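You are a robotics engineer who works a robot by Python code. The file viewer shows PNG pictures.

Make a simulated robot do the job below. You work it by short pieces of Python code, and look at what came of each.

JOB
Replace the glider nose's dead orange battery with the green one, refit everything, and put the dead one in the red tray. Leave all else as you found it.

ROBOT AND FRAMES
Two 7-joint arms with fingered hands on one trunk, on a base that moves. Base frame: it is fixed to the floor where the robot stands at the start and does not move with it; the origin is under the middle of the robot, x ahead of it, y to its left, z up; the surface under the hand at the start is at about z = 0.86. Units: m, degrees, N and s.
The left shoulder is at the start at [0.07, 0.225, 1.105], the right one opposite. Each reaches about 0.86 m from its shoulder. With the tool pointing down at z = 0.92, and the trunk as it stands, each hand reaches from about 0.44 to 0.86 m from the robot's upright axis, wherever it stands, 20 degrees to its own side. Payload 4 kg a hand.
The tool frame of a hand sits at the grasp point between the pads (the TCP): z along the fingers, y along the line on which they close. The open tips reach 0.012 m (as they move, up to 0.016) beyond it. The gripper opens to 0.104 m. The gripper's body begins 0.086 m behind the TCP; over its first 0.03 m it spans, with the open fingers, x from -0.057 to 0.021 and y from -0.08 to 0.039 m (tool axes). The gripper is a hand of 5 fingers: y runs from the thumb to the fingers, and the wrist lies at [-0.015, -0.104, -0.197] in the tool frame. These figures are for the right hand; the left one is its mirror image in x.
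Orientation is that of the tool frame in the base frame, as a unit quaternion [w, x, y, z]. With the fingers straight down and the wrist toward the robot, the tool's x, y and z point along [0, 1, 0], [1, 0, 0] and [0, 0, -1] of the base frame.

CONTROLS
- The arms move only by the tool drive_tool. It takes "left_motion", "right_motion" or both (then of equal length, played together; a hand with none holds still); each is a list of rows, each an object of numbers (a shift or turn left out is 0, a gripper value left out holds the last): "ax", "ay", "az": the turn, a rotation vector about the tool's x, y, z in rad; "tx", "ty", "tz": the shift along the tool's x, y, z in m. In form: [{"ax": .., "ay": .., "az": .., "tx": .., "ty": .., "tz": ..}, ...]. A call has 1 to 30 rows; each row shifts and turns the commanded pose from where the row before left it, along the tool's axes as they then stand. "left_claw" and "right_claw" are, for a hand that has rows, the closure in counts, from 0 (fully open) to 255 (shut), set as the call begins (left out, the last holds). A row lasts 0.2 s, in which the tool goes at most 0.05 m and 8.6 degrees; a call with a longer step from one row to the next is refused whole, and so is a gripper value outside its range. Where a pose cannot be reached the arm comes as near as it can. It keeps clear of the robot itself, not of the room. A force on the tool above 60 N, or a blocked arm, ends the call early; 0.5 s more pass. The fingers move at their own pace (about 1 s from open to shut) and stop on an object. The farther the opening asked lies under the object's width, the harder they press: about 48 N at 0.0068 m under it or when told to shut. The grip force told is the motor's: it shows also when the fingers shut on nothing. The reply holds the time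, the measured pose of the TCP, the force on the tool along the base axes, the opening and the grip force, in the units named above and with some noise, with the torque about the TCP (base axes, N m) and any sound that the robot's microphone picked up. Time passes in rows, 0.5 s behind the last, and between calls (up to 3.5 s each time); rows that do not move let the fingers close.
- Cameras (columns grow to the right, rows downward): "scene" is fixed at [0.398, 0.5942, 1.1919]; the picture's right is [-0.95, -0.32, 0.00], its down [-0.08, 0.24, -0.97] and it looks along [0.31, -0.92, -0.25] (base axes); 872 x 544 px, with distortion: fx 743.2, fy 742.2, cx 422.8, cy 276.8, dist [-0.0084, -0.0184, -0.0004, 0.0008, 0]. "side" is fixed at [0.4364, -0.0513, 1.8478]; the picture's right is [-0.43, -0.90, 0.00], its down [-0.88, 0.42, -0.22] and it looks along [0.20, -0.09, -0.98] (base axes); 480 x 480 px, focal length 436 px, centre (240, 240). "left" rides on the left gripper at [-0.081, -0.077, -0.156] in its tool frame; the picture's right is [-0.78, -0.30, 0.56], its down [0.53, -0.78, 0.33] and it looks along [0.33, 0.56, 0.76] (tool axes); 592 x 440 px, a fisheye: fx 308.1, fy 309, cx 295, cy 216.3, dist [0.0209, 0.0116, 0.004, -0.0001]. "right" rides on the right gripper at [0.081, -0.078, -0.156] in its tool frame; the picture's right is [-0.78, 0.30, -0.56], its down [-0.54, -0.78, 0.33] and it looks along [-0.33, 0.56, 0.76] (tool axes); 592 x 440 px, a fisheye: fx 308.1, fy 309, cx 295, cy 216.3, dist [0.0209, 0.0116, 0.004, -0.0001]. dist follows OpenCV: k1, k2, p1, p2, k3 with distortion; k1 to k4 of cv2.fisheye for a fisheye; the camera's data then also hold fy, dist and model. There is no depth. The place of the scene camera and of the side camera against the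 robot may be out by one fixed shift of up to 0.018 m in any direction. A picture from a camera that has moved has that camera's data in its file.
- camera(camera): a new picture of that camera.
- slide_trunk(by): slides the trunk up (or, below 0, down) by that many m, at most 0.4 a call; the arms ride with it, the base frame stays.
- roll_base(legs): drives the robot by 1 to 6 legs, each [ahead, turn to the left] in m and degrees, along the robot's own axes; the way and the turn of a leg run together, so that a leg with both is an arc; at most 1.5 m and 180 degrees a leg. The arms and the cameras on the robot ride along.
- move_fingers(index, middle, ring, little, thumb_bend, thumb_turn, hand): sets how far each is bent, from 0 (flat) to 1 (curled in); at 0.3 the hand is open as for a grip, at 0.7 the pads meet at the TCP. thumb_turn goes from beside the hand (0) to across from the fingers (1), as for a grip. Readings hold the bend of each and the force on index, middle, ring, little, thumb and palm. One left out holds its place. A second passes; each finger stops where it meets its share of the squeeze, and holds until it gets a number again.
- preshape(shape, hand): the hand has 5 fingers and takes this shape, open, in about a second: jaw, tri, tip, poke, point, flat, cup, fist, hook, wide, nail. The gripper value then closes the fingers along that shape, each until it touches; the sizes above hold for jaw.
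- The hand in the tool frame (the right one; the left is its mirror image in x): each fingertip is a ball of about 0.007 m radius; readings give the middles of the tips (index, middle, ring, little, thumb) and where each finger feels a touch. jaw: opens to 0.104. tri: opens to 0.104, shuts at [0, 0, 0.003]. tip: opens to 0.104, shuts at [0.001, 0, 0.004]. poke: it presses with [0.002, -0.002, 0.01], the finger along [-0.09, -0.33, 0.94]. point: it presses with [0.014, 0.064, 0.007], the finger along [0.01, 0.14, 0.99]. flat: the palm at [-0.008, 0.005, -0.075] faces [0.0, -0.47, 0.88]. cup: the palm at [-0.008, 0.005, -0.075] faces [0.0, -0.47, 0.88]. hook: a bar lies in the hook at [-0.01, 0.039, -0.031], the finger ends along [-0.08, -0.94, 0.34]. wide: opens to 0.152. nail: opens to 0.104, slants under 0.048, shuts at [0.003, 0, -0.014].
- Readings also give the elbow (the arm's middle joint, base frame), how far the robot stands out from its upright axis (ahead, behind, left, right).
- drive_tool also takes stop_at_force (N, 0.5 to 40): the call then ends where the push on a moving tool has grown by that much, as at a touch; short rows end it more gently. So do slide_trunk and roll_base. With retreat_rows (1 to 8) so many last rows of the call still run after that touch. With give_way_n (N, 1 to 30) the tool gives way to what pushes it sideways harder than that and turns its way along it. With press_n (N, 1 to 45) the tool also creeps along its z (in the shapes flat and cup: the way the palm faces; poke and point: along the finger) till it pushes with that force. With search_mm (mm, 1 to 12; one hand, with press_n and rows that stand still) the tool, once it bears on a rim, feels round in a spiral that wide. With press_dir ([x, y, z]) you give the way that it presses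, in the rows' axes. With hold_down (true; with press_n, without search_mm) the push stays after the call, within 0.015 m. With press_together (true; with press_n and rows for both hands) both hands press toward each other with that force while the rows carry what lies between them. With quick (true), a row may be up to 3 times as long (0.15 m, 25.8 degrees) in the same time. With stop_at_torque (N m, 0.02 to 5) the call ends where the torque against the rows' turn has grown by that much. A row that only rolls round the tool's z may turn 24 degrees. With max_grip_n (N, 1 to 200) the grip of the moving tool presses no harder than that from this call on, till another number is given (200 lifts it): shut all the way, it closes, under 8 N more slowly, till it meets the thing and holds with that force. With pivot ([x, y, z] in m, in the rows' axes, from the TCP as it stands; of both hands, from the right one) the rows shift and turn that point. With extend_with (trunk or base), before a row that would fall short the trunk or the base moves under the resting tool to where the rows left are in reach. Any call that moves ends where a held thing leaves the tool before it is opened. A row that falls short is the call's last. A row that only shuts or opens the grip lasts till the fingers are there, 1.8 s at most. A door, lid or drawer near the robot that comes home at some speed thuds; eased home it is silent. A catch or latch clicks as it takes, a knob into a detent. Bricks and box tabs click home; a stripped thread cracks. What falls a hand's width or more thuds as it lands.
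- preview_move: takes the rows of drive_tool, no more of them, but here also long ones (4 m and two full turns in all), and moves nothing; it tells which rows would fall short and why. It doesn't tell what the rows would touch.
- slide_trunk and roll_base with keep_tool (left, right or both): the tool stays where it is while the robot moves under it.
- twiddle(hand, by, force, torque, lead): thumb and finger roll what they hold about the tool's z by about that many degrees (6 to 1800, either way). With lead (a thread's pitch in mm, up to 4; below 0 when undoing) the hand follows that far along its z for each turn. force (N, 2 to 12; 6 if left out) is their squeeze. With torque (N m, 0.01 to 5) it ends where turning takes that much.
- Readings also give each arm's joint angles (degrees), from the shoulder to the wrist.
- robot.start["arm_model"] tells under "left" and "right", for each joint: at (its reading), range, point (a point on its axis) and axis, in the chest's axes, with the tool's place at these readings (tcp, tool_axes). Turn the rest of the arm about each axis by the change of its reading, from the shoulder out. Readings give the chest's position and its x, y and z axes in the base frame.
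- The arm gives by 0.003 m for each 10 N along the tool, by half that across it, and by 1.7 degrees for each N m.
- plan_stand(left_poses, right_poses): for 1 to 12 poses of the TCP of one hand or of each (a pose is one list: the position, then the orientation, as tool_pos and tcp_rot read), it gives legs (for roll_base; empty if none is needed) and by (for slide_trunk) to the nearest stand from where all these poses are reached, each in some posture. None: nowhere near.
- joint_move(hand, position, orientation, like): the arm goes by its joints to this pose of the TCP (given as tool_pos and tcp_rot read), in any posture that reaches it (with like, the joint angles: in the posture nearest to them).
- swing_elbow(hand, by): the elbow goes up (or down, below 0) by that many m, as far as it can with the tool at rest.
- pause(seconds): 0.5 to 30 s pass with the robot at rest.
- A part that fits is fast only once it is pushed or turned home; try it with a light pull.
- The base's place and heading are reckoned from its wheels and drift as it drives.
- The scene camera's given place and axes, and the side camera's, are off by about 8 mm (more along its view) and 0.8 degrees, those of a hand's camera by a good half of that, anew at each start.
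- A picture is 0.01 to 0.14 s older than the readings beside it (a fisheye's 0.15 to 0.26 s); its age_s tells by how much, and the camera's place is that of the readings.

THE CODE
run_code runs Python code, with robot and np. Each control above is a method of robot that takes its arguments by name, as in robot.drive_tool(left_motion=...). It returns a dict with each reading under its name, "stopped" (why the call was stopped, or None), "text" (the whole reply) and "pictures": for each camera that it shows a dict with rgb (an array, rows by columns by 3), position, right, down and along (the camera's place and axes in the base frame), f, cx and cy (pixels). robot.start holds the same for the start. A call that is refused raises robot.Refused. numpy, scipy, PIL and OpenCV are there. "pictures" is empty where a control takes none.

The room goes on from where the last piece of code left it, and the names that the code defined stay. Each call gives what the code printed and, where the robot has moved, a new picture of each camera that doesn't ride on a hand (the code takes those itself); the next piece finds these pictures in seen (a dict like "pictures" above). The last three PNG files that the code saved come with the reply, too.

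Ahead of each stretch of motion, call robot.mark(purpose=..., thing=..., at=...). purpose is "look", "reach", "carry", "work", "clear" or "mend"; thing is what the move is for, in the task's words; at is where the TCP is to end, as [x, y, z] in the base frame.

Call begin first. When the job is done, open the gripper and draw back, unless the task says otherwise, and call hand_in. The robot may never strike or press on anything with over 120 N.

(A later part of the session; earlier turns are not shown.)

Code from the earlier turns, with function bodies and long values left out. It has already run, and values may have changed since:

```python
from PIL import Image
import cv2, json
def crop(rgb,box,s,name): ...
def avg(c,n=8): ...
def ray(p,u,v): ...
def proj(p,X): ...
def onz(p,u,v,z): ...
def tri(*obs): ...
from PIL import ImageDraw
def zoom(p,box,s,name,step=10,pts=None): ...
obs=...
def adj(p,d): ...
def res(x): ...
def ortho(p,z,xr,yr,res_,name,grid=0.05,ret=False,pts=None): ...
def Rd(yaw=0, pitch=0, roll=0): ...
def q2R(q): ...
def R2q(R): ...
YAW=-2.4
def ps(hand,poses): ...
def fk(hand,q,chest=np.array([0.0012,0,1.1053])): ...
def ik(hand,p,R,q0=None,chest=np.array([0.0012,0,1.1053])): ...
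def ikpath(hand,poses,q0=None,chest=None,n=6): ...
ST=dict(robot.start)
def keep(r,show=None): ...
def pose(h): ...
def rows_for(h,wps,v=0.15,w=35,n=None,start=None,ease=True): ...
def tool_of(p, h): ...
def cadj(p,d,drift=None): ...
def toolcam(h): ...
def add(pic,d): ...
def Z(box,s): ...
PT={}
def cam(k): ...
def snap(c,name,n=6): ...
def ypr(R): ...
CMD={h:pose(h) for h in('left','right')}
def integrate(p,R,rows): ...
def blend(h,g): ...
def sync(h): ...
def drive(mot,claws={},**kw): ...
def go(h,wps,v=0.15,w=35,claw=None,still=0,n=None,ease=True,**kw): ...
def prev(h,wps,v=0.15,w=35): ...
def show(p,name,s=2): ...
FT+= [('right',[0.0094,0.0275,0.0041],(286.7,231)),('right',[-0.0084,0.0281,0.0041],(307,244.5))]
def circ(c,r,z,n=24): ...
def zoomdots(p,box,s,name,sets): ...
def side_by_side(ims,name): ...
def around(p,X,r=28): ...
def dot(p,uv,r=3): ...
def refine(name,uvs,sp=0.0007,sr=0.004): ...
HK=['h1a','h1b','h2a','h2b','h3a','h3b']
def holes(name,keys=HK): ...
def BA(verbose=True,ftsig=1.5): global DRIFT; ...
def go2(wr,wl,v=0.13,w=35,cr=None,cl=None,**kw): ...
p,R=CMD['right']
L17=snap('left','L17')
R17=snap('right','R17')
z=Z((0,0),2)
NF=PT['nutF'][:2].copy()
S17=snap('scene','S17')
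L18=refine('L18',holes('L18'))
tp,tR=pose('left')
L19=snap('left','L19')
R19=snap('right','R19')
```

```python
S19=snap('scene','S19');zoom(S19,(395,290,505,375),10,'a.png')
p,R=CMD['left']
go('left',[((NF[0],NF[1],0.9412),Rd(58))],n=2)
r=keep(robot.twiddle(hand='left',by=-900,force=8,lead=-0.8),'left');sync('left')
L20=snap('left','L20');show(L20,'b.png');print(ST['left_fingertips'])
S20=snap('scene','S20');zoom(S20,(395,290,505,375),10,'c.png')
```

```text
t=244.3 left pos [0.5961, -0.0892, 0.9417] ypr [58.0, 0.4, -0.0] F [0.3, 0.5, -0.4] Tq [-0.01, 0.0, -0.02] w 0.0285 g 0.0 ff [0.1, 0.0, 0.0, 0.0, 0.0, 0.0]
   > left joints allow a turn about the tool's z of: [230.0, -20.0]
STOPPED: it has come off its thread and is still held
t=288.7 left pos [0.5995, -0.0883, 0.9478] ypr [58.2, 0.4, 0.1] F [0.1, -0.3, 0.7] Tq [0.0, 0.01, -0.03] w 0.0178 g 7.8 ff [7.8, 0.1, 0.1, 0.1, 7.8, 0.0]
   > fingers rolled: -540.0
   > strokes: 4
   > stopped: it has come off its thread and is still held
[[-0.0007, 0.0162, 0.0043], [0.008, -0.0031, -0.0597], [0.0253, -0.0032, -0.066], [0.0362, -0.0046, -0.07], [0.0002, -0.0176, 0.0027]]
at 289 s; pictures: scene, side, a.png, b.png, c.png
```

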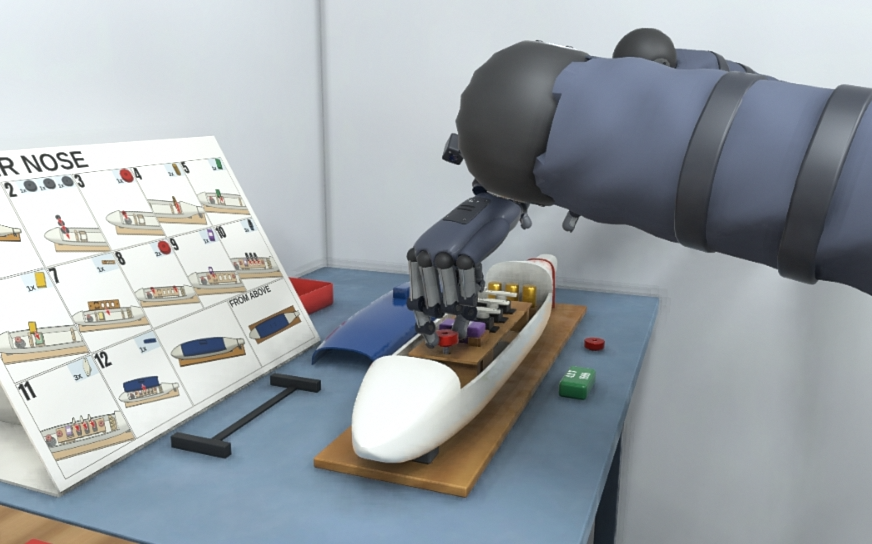

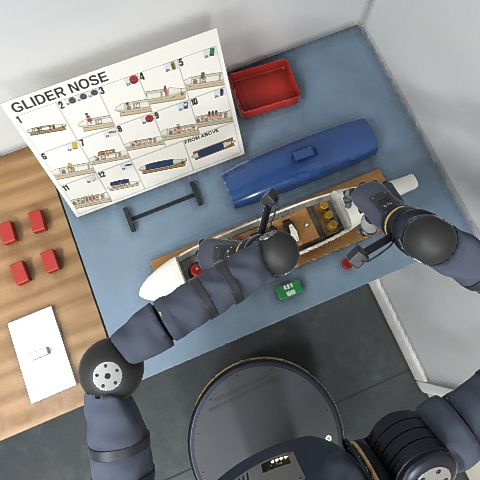

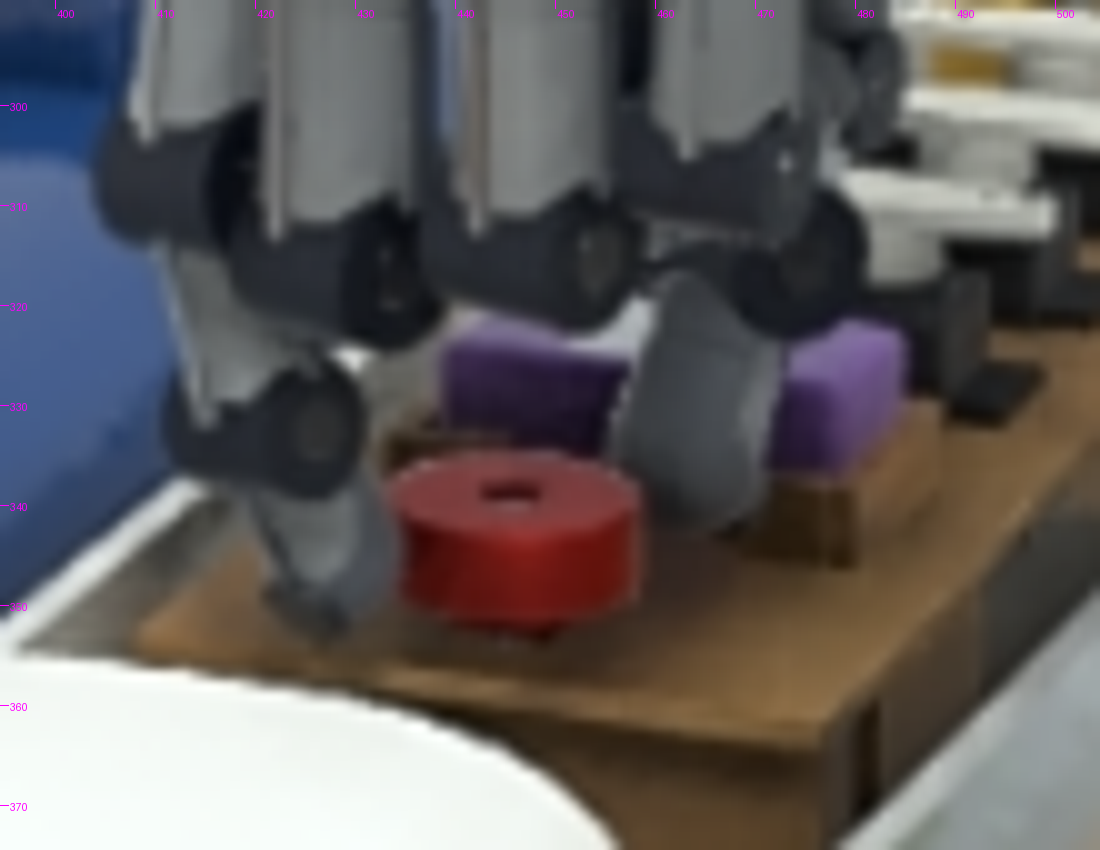

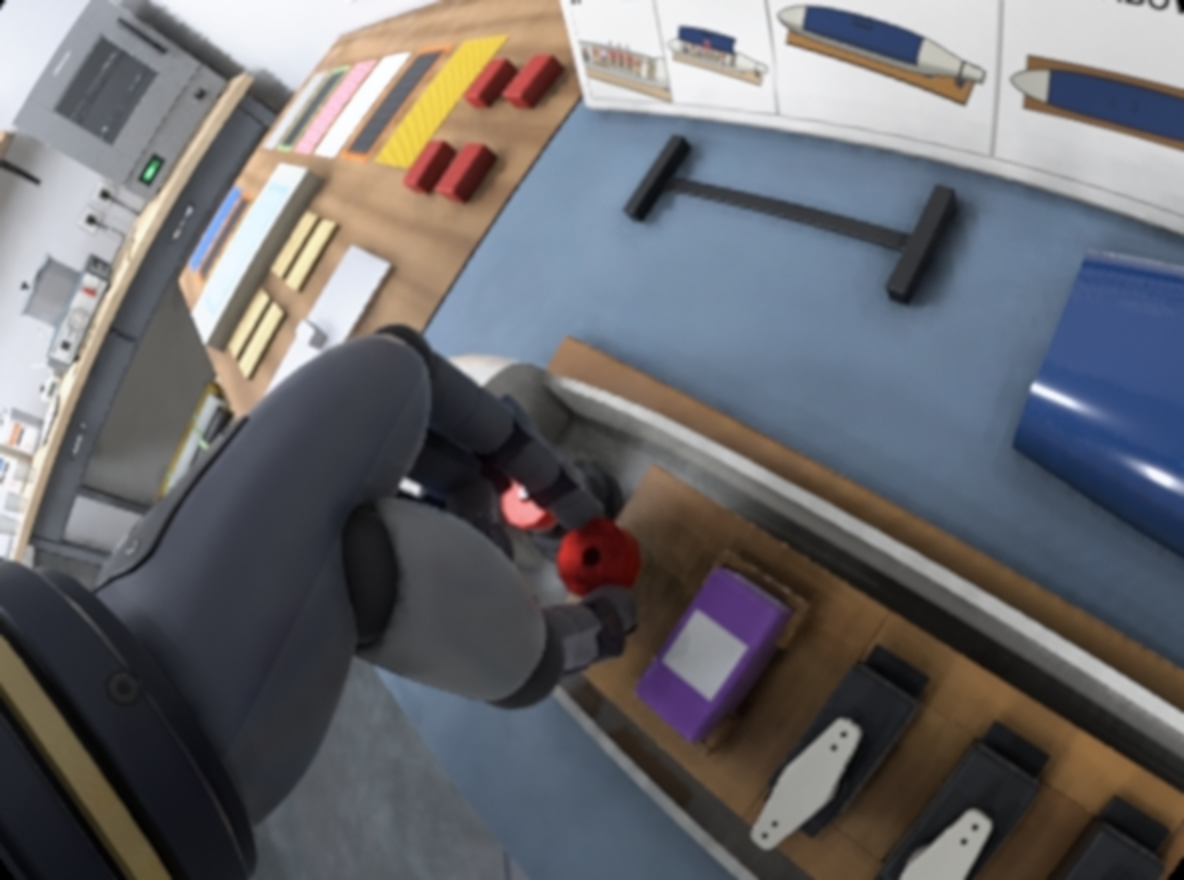

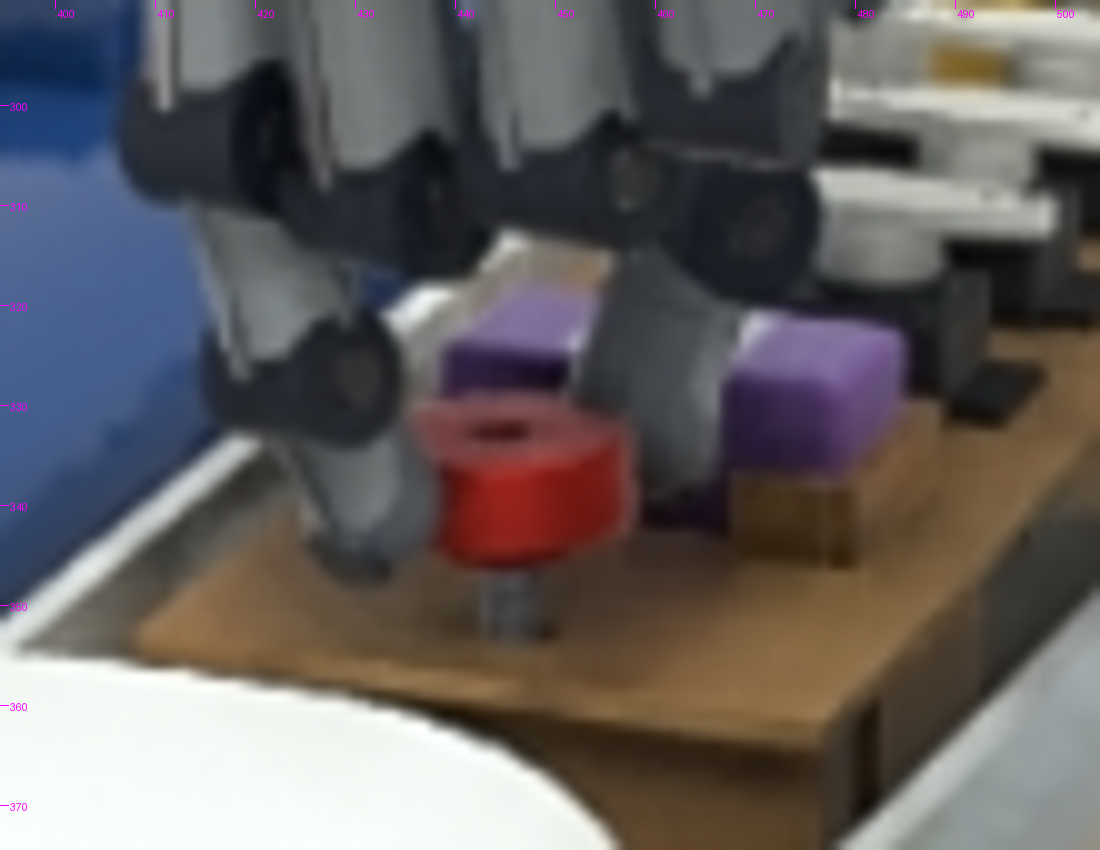

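```python
robot.mark(purpose='carry',thing='front tray nut',at=[0.485,0.05,0.873])
p,R=CMD['left']
wp=[(p+[0,0,0.018],None),((0.585,-0.075,0.99),Rd(45)),((0.505,0.02,0.975),Rd(-10)),((0.485,0.05,0.93),Rd(-30)),((0.485,0.05,0.886),Rd(-30))]
prev('left',wp+[((0.485,0.05,0.87),Rd(-30))])
print(ikpath('left',[(w_[0],R if w_[1] is None else w_[1]) for w_ in wp],q0=ST['left_joint angles'],chest=np.array(ST['chest position'])))
```

```text
every row is in reach
left fingertips at the last pose, as now bent (base frame): [[0.497, 0.042, 0.866], [0.485, 0.059, 0.929], [0.493, 0.074, 0.936], [0.498, 0.085, 0.94], [0.468, 0.059, 0.867]]
[([103.4, -12.5, -95.3, 70.6, 79.8, -115.0, 135.3], 0.0, [0.47, 0.134, 1.175]), ([106.6, -5.8, -92.9, 83.4, 78.8, -112.2, 128.4], 0.0, [0.473, 0.171, 1.195]), ([105.8, 27.6, -90.0, 130.0, 68.4, -88.5, 93.6], 0.0, [0.45, 0.36, 1.185]), ([99.8, 40.7, -94.1, 138.1, 61.3, -73.1, 73.5], 0.0, [0.419, 0.425, 1.146]), ([93.9, 40.3, -98.7, 138.2, 51.5, -71.7, 75.7], 0.0, [0.424, 0.423, 1.118])]
at 289 s; pictures: scene, side
```

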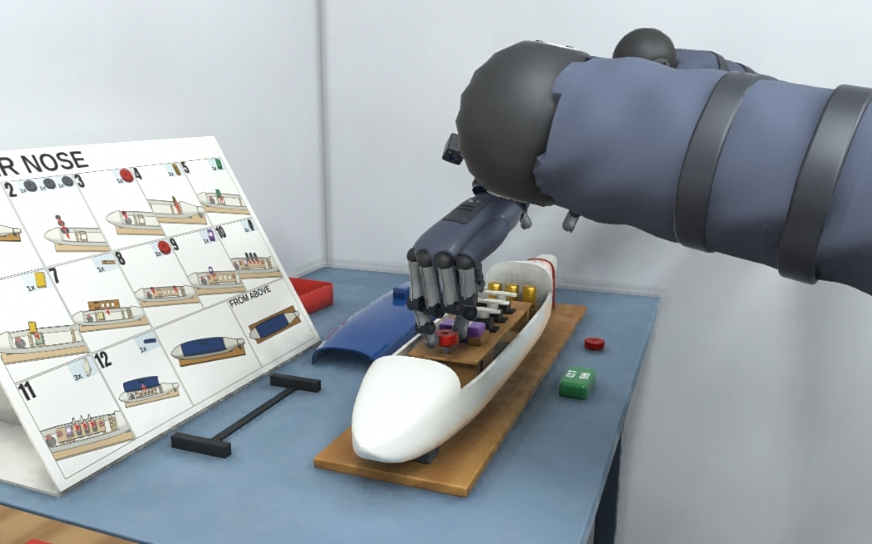

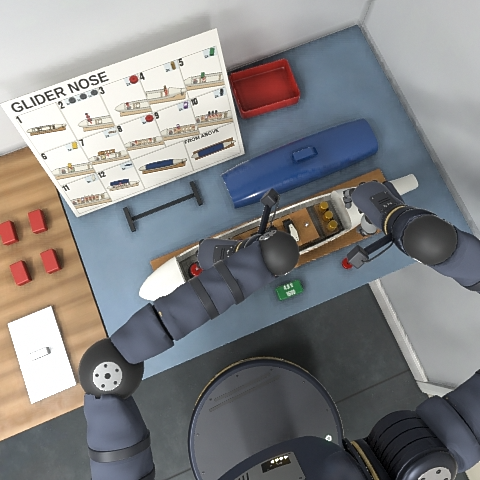

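```python
robot.mark(purpose='carry',thing='front tray nut',at=[0.487,0.025,0.873])
go('left',[(p+[0,0,0.014],None)],v=0.025)
go('left',[((0.585,-0.075,0.985),Rd(45)),((0.505,0.0,0.97),Rd(-5)),((0.487,0.025,0.93),Rd(-25)),((0.487,0.025,0.884),Rd(-25))],v=0.11,w=32)
p,R=CMD['left']
go('left',[(p+[0,0,-0.018],None)],v=0.015,ease=False,stop_at_force=2.5)
NUT_F_DOWN=CMD['left']
L21=snap('left','L21');show(L21,'a.png')
R21=snap('right','R21');zoom(R21,(0,40,260,300),5,'b.png')
```

```text
t=289.7 left pos [0.5999, -0.088, 0.962] ypr [58.2, 0.4, 0.1] F [-0.2, 0.7, 0.0] Tq [-0.03, -0.01, -0.01] w 0.0178 g 7.8 ff [7.7, 0.0, 0.0, 0.1, 7.8, 0.0]
   > left joints allow a turn about the tool's z of: [230.0, -20.0]
t=293.7 left pos [0.4851, 0.0249, 0.8833] ypr [-25.2, -0.2, -0.0] F [-0.2, -0.1, 0.9] Tq [-0.01, -0.03, 0.02] w 0.0178 g 7.8 ff [7.7, 0.0, 0.1, 0.0, 7.7, 0.1]
   > left joints allow a turn about the tool's z of: [240.0, -90.0]
STOPPED: stopped in row 6 (left hand): the force on the tool changed by as much as was asked; the commanded pose now lies on the row's line, as far along as the tool got
t=295.4 left pos [0.4871, 0.0244, 0.8732] ypr [-25.2, -0.2, -0.0] F [-0.2, -0.1, -0.3] Tq [0.0, 0.01, 0.01] w 0.0178 g 7.4 ff [8.1, 0.0, 0.1, 0.0, 7.7, 0.0]
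   > left joints allow a turn about the tool's z of: [240.0, -90.0]
   > stopped in row 6 (left hand): the force on the tool changed by as much as was asked; the commanded pose now lies on the row's line, as far along as the tool got
at 295 s; pictures: scene, side, a.png, b.png
```

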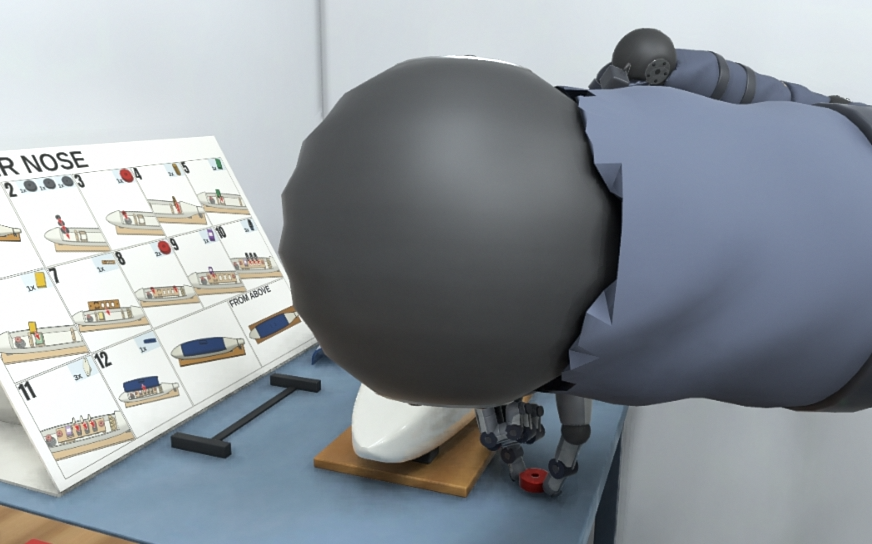

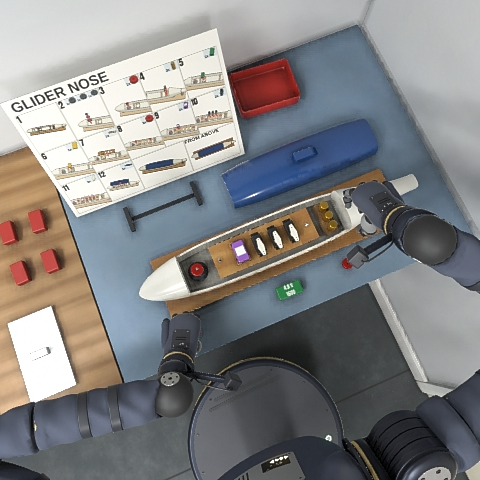

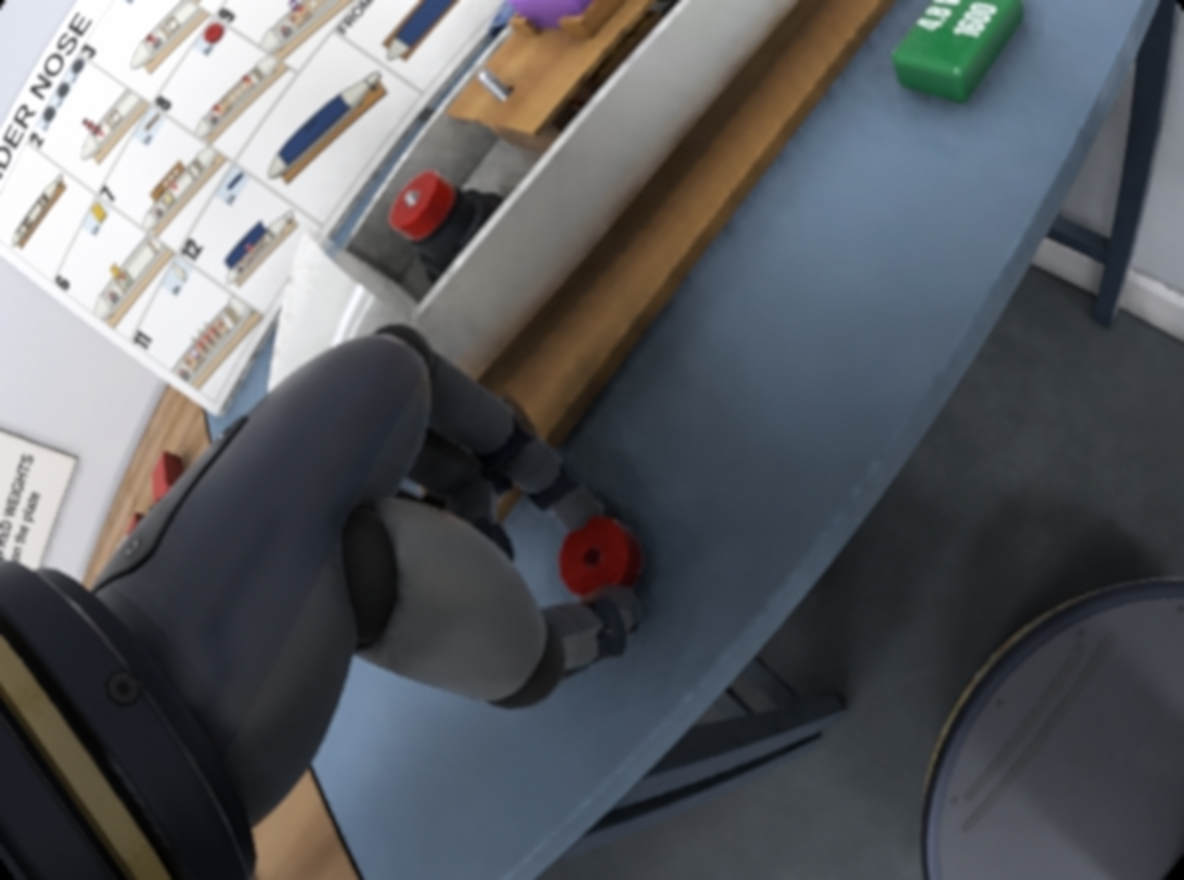

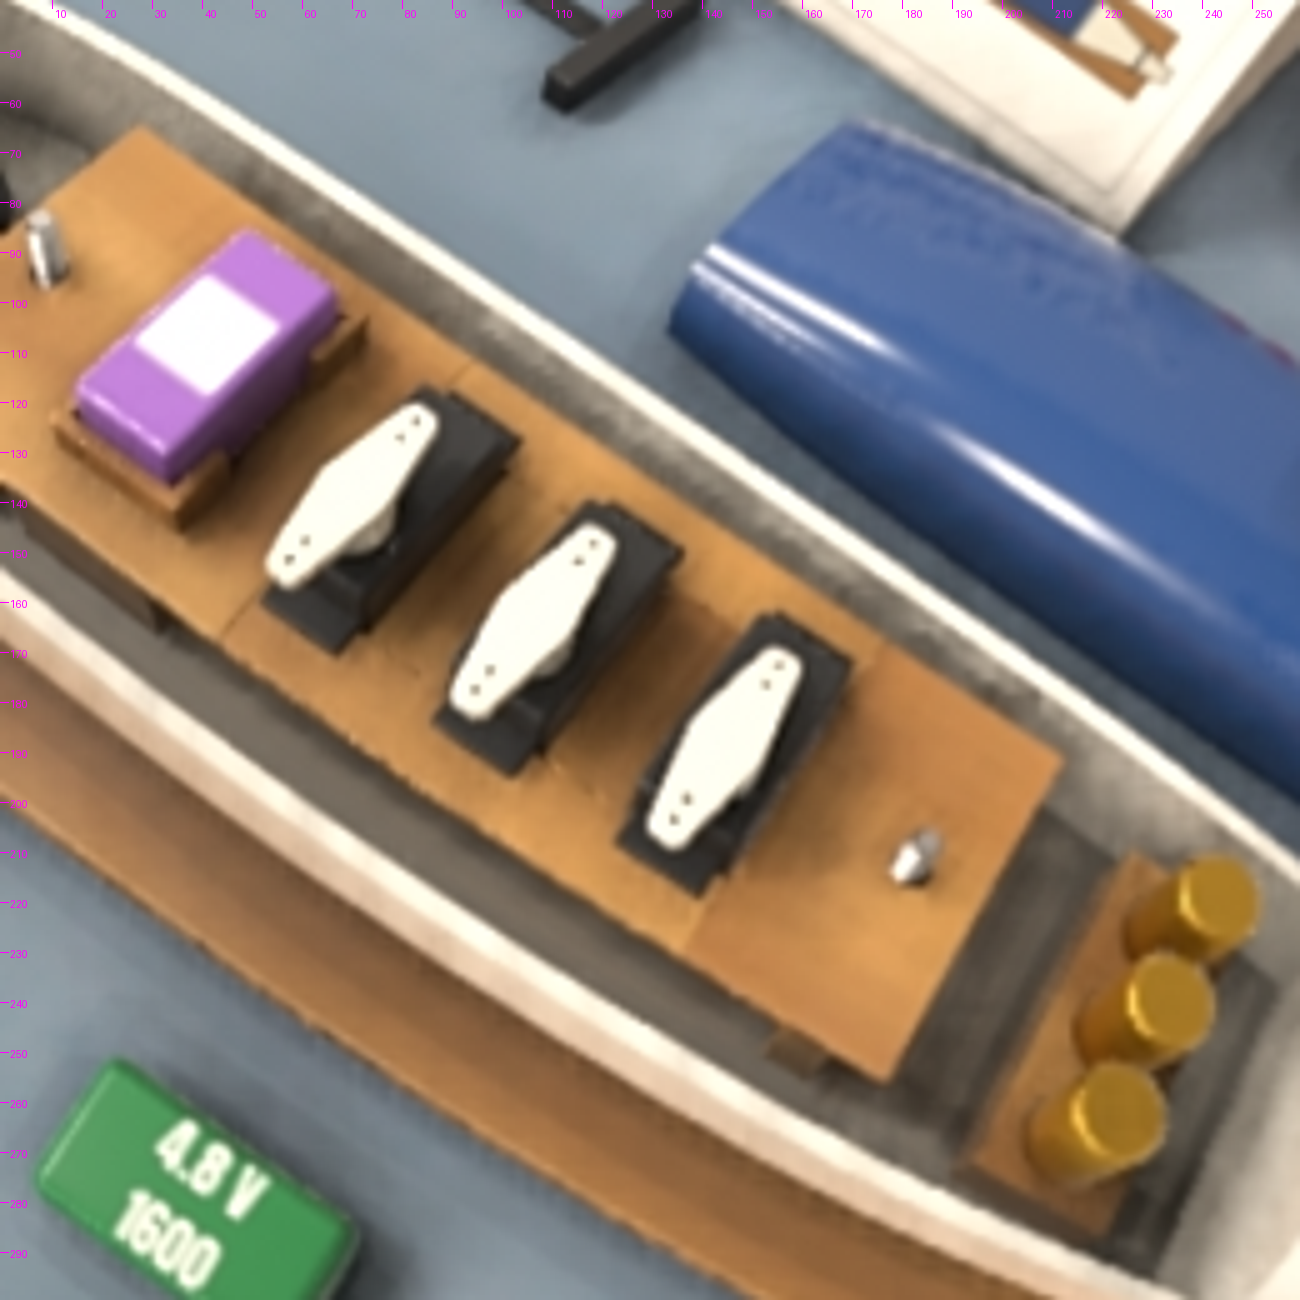

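```python
robot.mark(purpose='clear',thing='front tray nut',at=[0.49,0.03,0.92])
go('left',[],still=1,claw=160)
GA=np.radians(-2.3);G0=np.array([0.59295,-0.1895])
ea=np.array([np.cos(GA),np.sin(GA)]);el=np.array([-np.sin(GA),np.cos(GA)])  # across (away), along (to the nose)
def G(t,s,z): return np.r_[G0+t*ea+s*el,z]
def toG(X): X=np.array(X);return np.array([(X[:2]-G0)@ea,(X[:2]-G0)@el,X[2]]).round(4)
def gortho(p,z,tr,sr,res_,grid=0.01):
    ts=np.arange(tr[1],tr[0],-res_);ss=np.arange(sr[1],sr[0],-res_);S_,T_=np.meshgrid(ss,ts)
    XY=G0+T_.reshape(-1,1)*ea+S_.reshape(-1,1)*el
    uv=proj(p,np.c_[XY,np.full(len(XY),z)]).astype(np.float32)
    im=Image.fromarray(cv2.remap(p['rgb'],uv[:,0].reshape(T_.shape),uv[:,1].reshape(T_.shape),cv2.INTER_CUBIC));d=ImageDraw.Draw(im)
    for t in np.arange(np.ceil(tr[0]/grid-1e-6)*grid,tr[1],grid):
        r=(tr[1]-t)/res_;d.line([0,r,8,r],fill=(255,0,255));d.text((10,r-5),f'{t*1000:.0f}',fill=(255,0,255))
        for s in np.arange(np.ceil(sr[0]/grid-1e-6)*grid,sr[1],grid):
            c=(sr[1]-s)/res_;d.ellipse([c-1,r-1,c+1,r+1],fill=(0,255,255))
    for s in np.arange(np.ceil(sr[0]/grid-1e-6)*grid,sr[1],grid):
        c=(sr[1]-s)/res_;d.line([c,0,c,8],fill=(255,0,255));d.text((c-8,10),f'{s*1000:.0f}',fill=(255,0,255))
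    return im
L19=refine('L19',holes('L19'))
names=['R7','R8','R14','L17','L19']
for n_ in names: print(n_,toG(cam(n_)['position']))
side_by_side([gortho(cam(n_),0.9255,(-0.075,0.075),(-0.05,0.0) if n_=='R14' else (-0.025,0.025),0.00017) for n_ in names],'a.png')
for k in['t_ff','t_fn','t_rf','t_rn','nutF','nutR','can_fn']+HK: print(k,toG(PT[k]))
```

```text
t=296.9 left pos [0.4871, 0.0244, 0.873] ypr [-25.2, -0.2, -0.0] F [-0.1, -0.1, -0.2] Tq [0.0, 0.0, 0.03] w 0.0412 g 0.0 ff [0.0, 0.1, 0.0, 0.0, 0.0, 0.0]
   > left joints allow a turn about the tool's z of: [240.0, -90.0]
L19 corr [-0.      0.0006  0.001   0.0014  0.0004  0.0031] rms 0.27
R7 [-0.0109 -0.0387  1.1786]
R8 [-0.0744 -0.0246  1.1344]
R14 [-0.1818 -0.0858  1.0467]
L17 [-0.0755  0.0184  1.1288]
L19 [ 0.0315 -0.0027  1.0983]
t_ff [0.0348 0.114  0.9272]
t_fn [-0.0366  0.1141  0.9248]
t_rf [ 0.0357 -0.1141  0.9269]
t_rn [-0.0349 -0.1145  0.9273]
nutF [-2.000e-04  1.006e-01  9.384e-01]
nutR [ 2.000e-04 -1.007e-01  9.386e-01]
can_fn [-0.0451  0.185   0.9248]
h1a [0.0055 0.0114 0.9501]
h1b [-0.0262  0.0111  0.9503]
h2a [ 0.0056 -0.0263  0.9502]
h2b [-0.0261 -0.0265  0.9507]
h3a [ 0.0058 -0.0637  0.9502]
h3b [-0.0259 -0.0639  0.9506]
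at 297 s; pictures: scene, side, a.png
```

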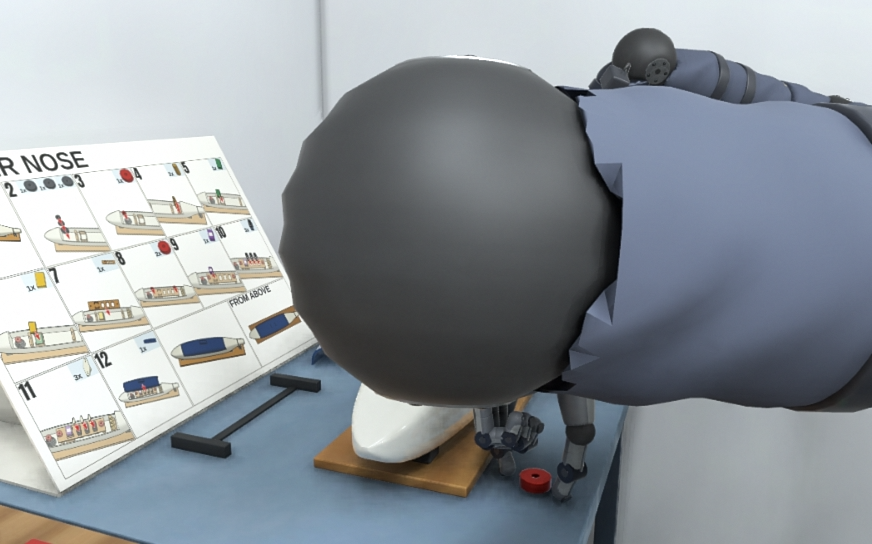

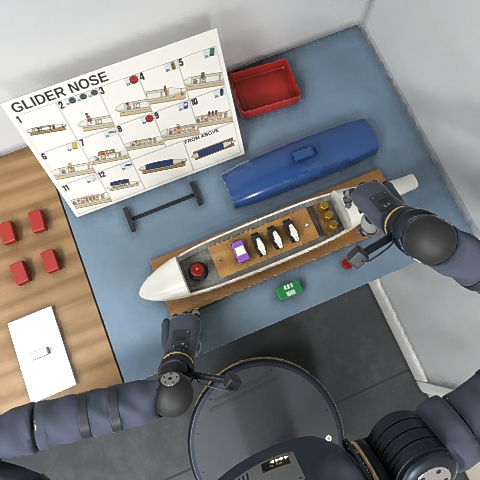

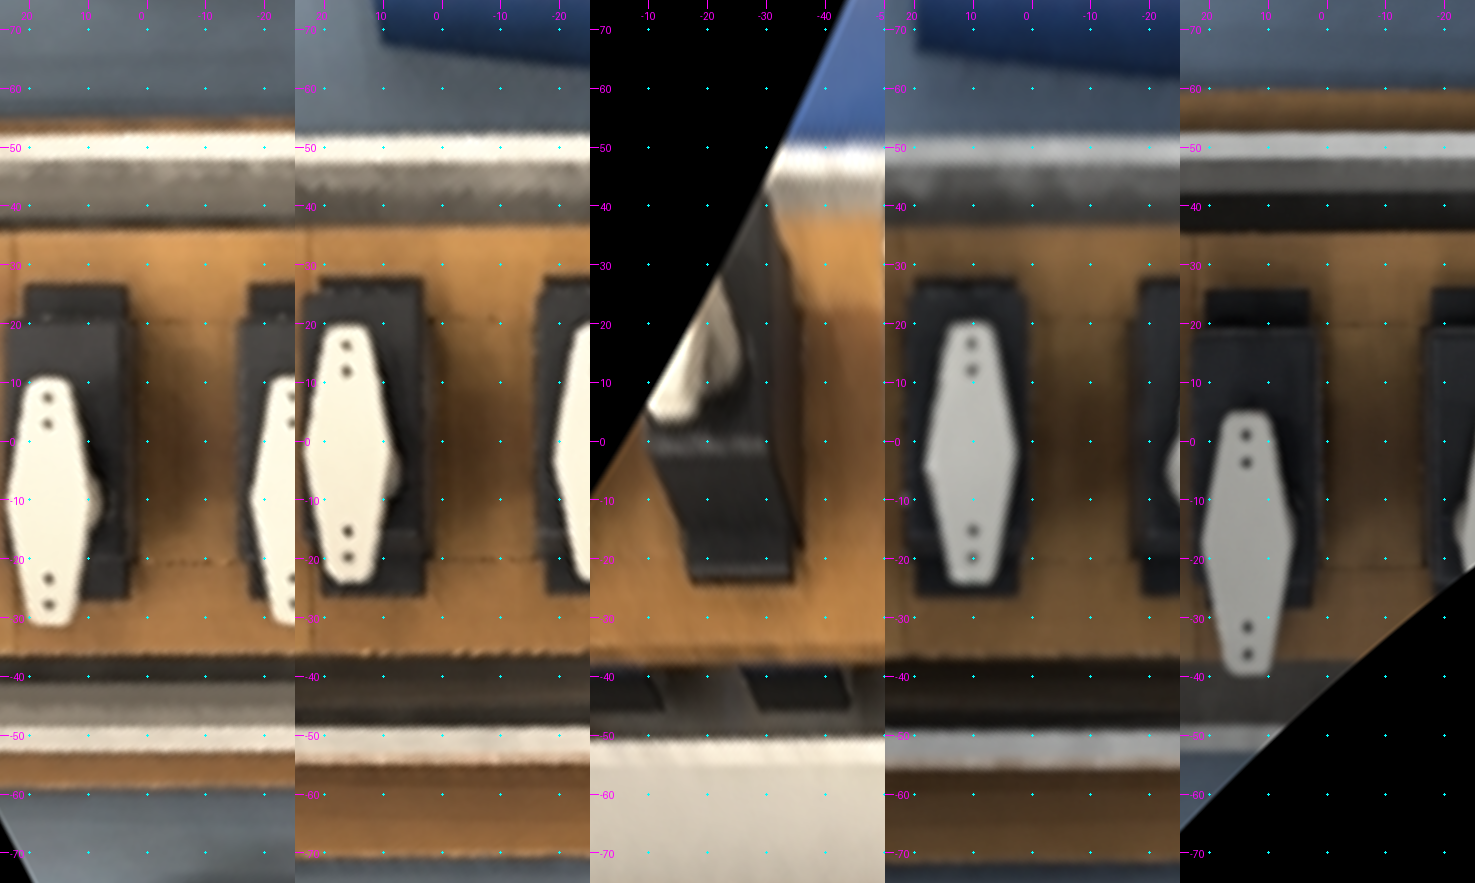

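```python
YAW=-2.3
robot.mark(purpose='reach',thing='servo tray',at=list(G(0,-0.01,0.931)))
keep(robot.preshape(shape='tri',hand='right'),'right')
p,R=CMD['left']
go2([(G(-0.01,-0.07,1.01),Rd(YAW)),(G(0,-0.01,0.985),Rd(YAW)),(G(0,-0.01,0.958),Rd(YAW))],[(p+[0,0,0.05],None),((0.50,0.06,0.99),Rd(-25))],cr=72,v=0.11)
print(ST['right_fingertips'])
R22=snap('right','R22');R22=refine('R22',holes('R22'));show(R22,'a.png')
tp,tR=pose('right');print(toG(tp))
zoom(R22,(150,150,400,400),4,'b.png',10,pts=list(proj(R22,tp+np.array(ST['right_fingertips'])@tR.T)))
L22=snap('left','L22');show(L22,'c.png')
```

```text
t=297.8 right pos [0.5507, -0.3607, 1.0205] ypr [-2.4, -0.1, -0.2] F [0.3, -0.5, -0.5] Tq [0.0, 0.0, 0.0] w 0.0944 g 0.0 ff [0.0, 0.1, 0.0, 0.1, 0.0, 0.1]
t=300.5 right pos [0.5924, -0.199, 0.9569] ypr [-2.4, -0.1, -0.2] F [0.2, -0.2, 0.6] Tq [-0.01, 0.01, 0.03] w 0.0762 g 0.1 ff [0.0, 0.1, 0.0, 0.1, 0.1, 0.0]
   > left joints allow a turn about the tool's z of: [230.0, -150.0]
   > right joints allow a turn about the tool's z of: [310.0, -40.0]
t=300.5 left pos [0.4992, 0.0616, 0.9898] ypr [-24.5, -0.0, 0.0] F [-0.5, -0.7, -0.5] Tq [0.01, -0.01, 0.01] w 0.0411 g 0.1 ff [0.0, 0.0, 0.0, 0.1, 0.0, 0.1]
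   > left joints allow a turn about the tool's z of: [230.0, -150.0]
   > right joints allow a turn about the tool's z of: [310.0, -40.0]
[[0.0093, 0.0446, 0.0041], [-0.0089, 0.0439, 0.0042], [-0.0248, -0.0073, -0.0551], [-0.0363, -0.0085, -0.0611], [0.0002, -0.0453, 0.004]]
R22 corr [ 0.0001  0.0001 -0.0001 -0.0005  0.0001 -0.0002] rms 2.18
[-2.000e-04 -9.500e-03  9.569e-01]
at 301 s; pictures: scene, side, a.png, b.png, c.png
```

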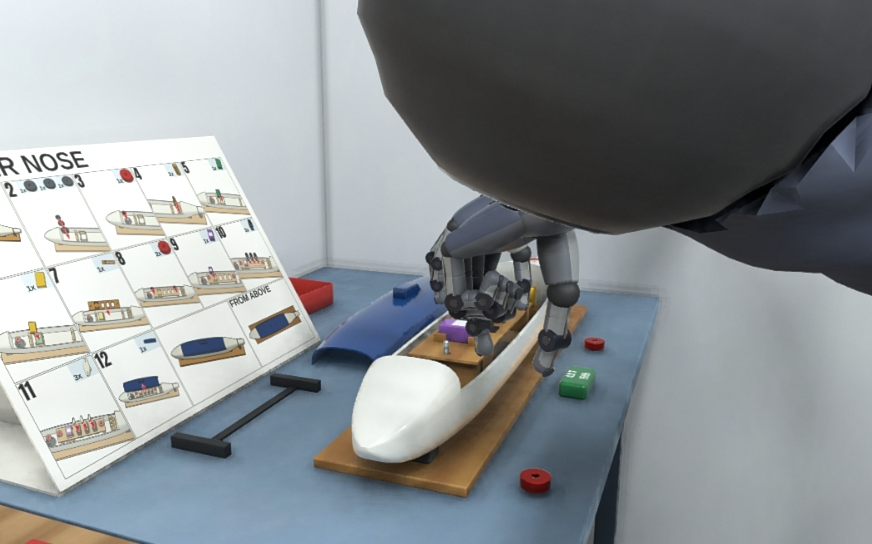

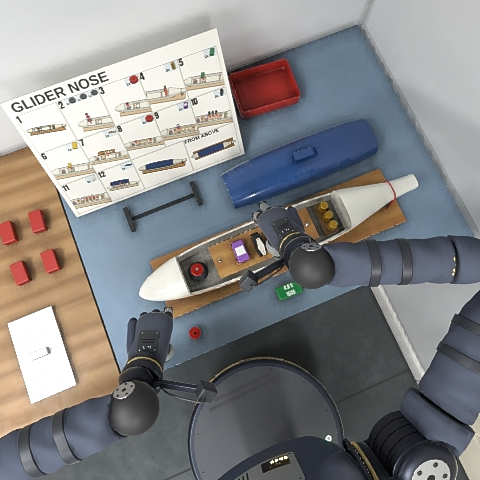

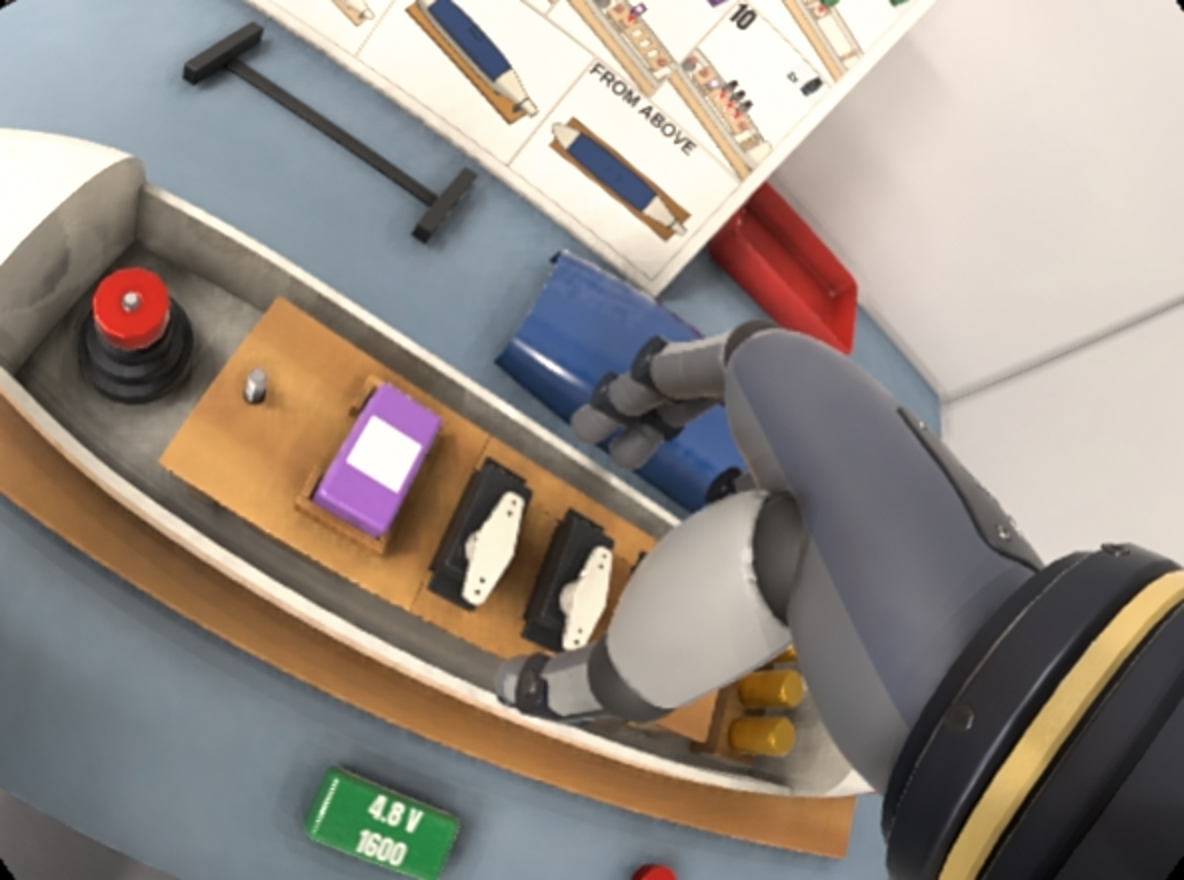

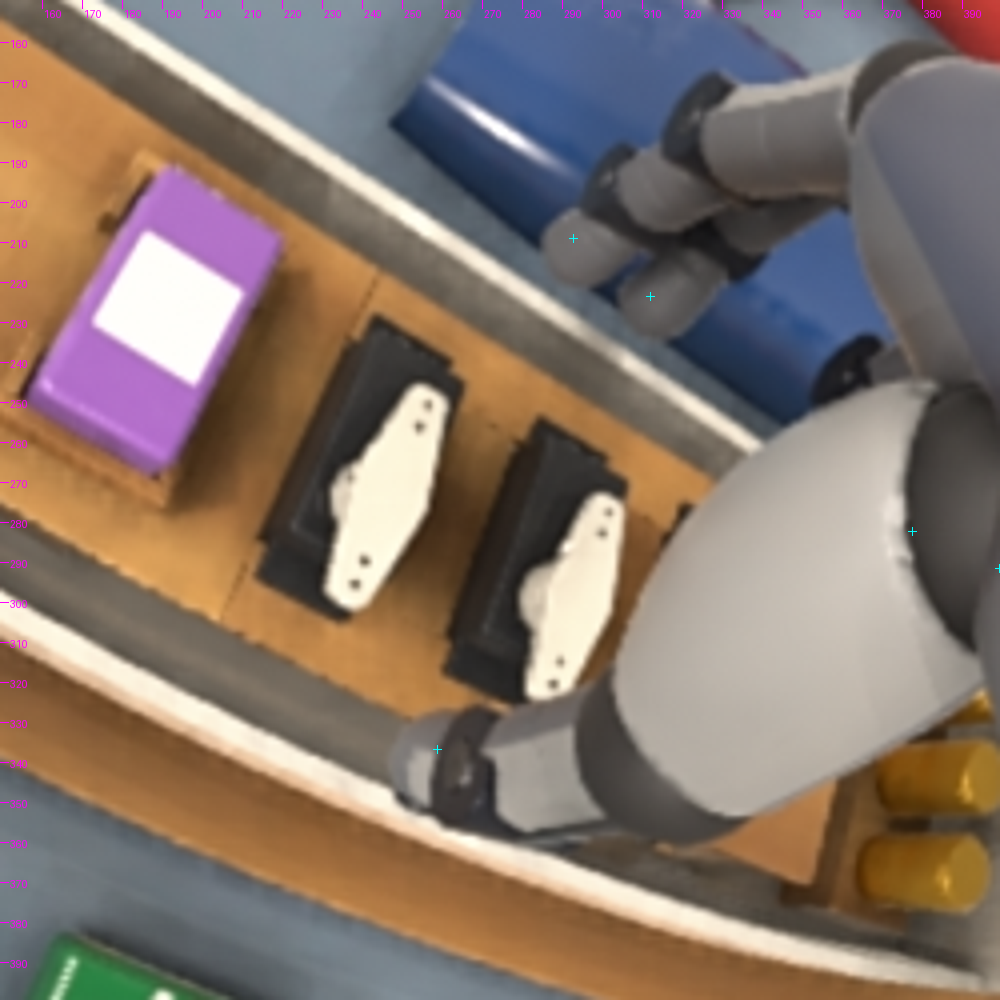

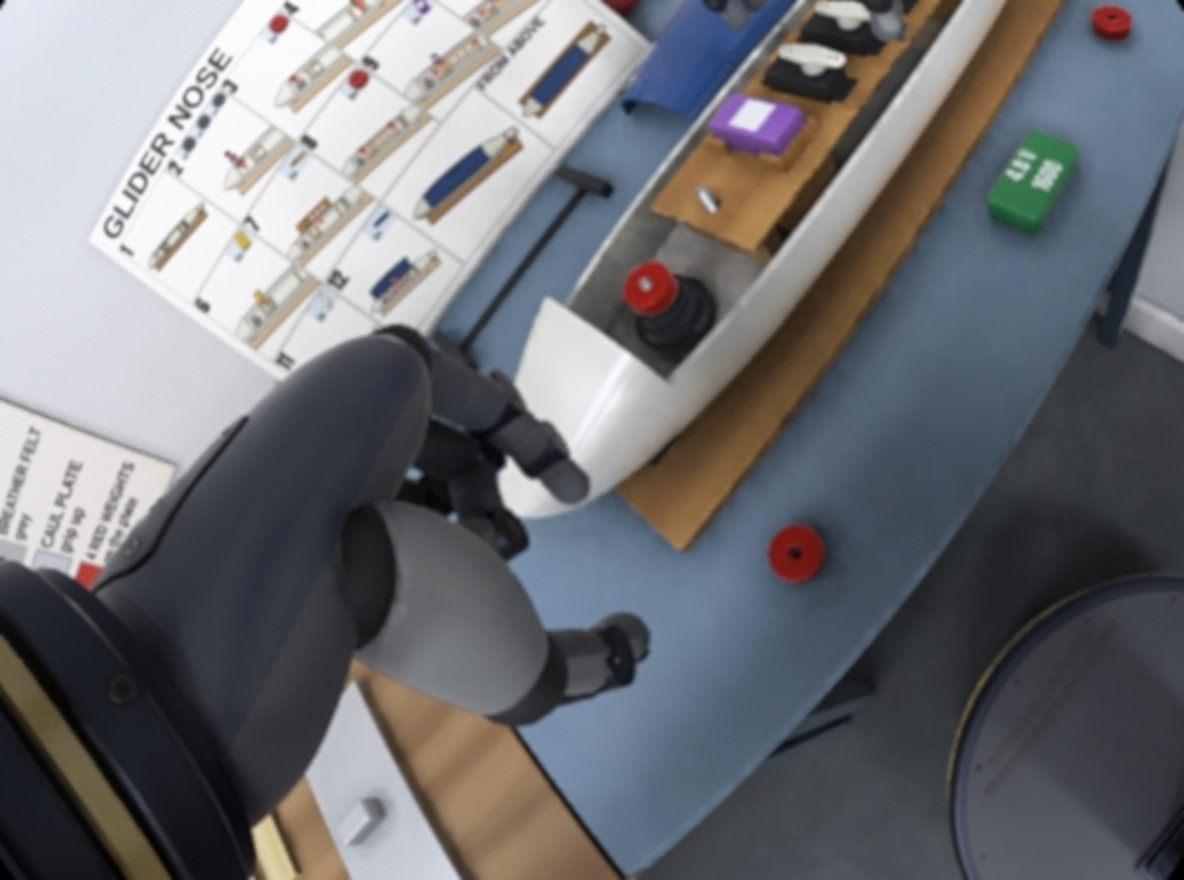

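```python
go('right',[(G(0.0004,-0.01,0.942),Rd(YAW))],v=0.04,claw=81)
print(ST['right_fingertips'])
go('right',[(G(0.0004,-0.01,0.930),Rd(YAW))],v=0.012,ease=False,stop_at_force=5)
print(ST['right_fingertips'],toG(pose('right')[0]))
R23=snap('right','R23');zoom(R23,(180,170,380,380),5,'a.png',10)
L23=snap('left','L23');zoom(L23,(310,0,490,130),6,'b.png',10)
print([ (k,v) for k,v in ST.items() if 'touch' in k or 'feel' in k])
```

```text
t=301.6 right pos [0.5921, -0.1997, 0.9417] ypr [-2.5, -0.1, -0.2] F [-0.8, 0.8, 0.0] Tq [0.0, 0.01, 0.01] w 0.0721 g 0.1 ff [0.0, 0.0, 0.1, 0.0, 0.1, 0.1]
   > right joints allow a turn about the tool's z of: [310.0, -40.0]
[[0.009, 0.0421, 0.0038], [-0.0091, 0.0416, 0.0041], [-0.0253, -0.0074, -0.0568], [-0.0372, -0.0081, -0.0623], [0.0003, -0.0427, 0.0037]]
t=303.1 right pos [0.5951, -0.1996, 0.9321] ypr [-2.4, -0.1, -0.1] F [1.4, -0.9, 4.0] Tq [0.01, 0.06, -0.02] w 0.0726 g 0.1 ff [0.3, 0.9, 0.0, 0.0, 4.6, 0.1]
   > right joints allow a turn about the tool's z of: [310.0, -40.0]
[[0.0095, 0.0441, 0.0042], [-0.0097, 0.0431, 0.0046], [-0.0253, -0.0074, -0.0568], [-0.0372, -0.0081, -0.0623], [-0.0006, -0.0422, 0.0026]] [ 0.0026 -0.01    0.9321]
[('right_touch', [[0.0077, 0.0358, 0.0049], [-0.0107, 0.0427, 0.0062], None, None, [0.0022, -0.044, 0.0065]]), ('left_touch', [[0.0, 0.0117, 0.0049], None, None, None, [-0.0008, -0.012, 0.0035]])]
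at 303 s; pictures: scene, side, a.png, b.png
```

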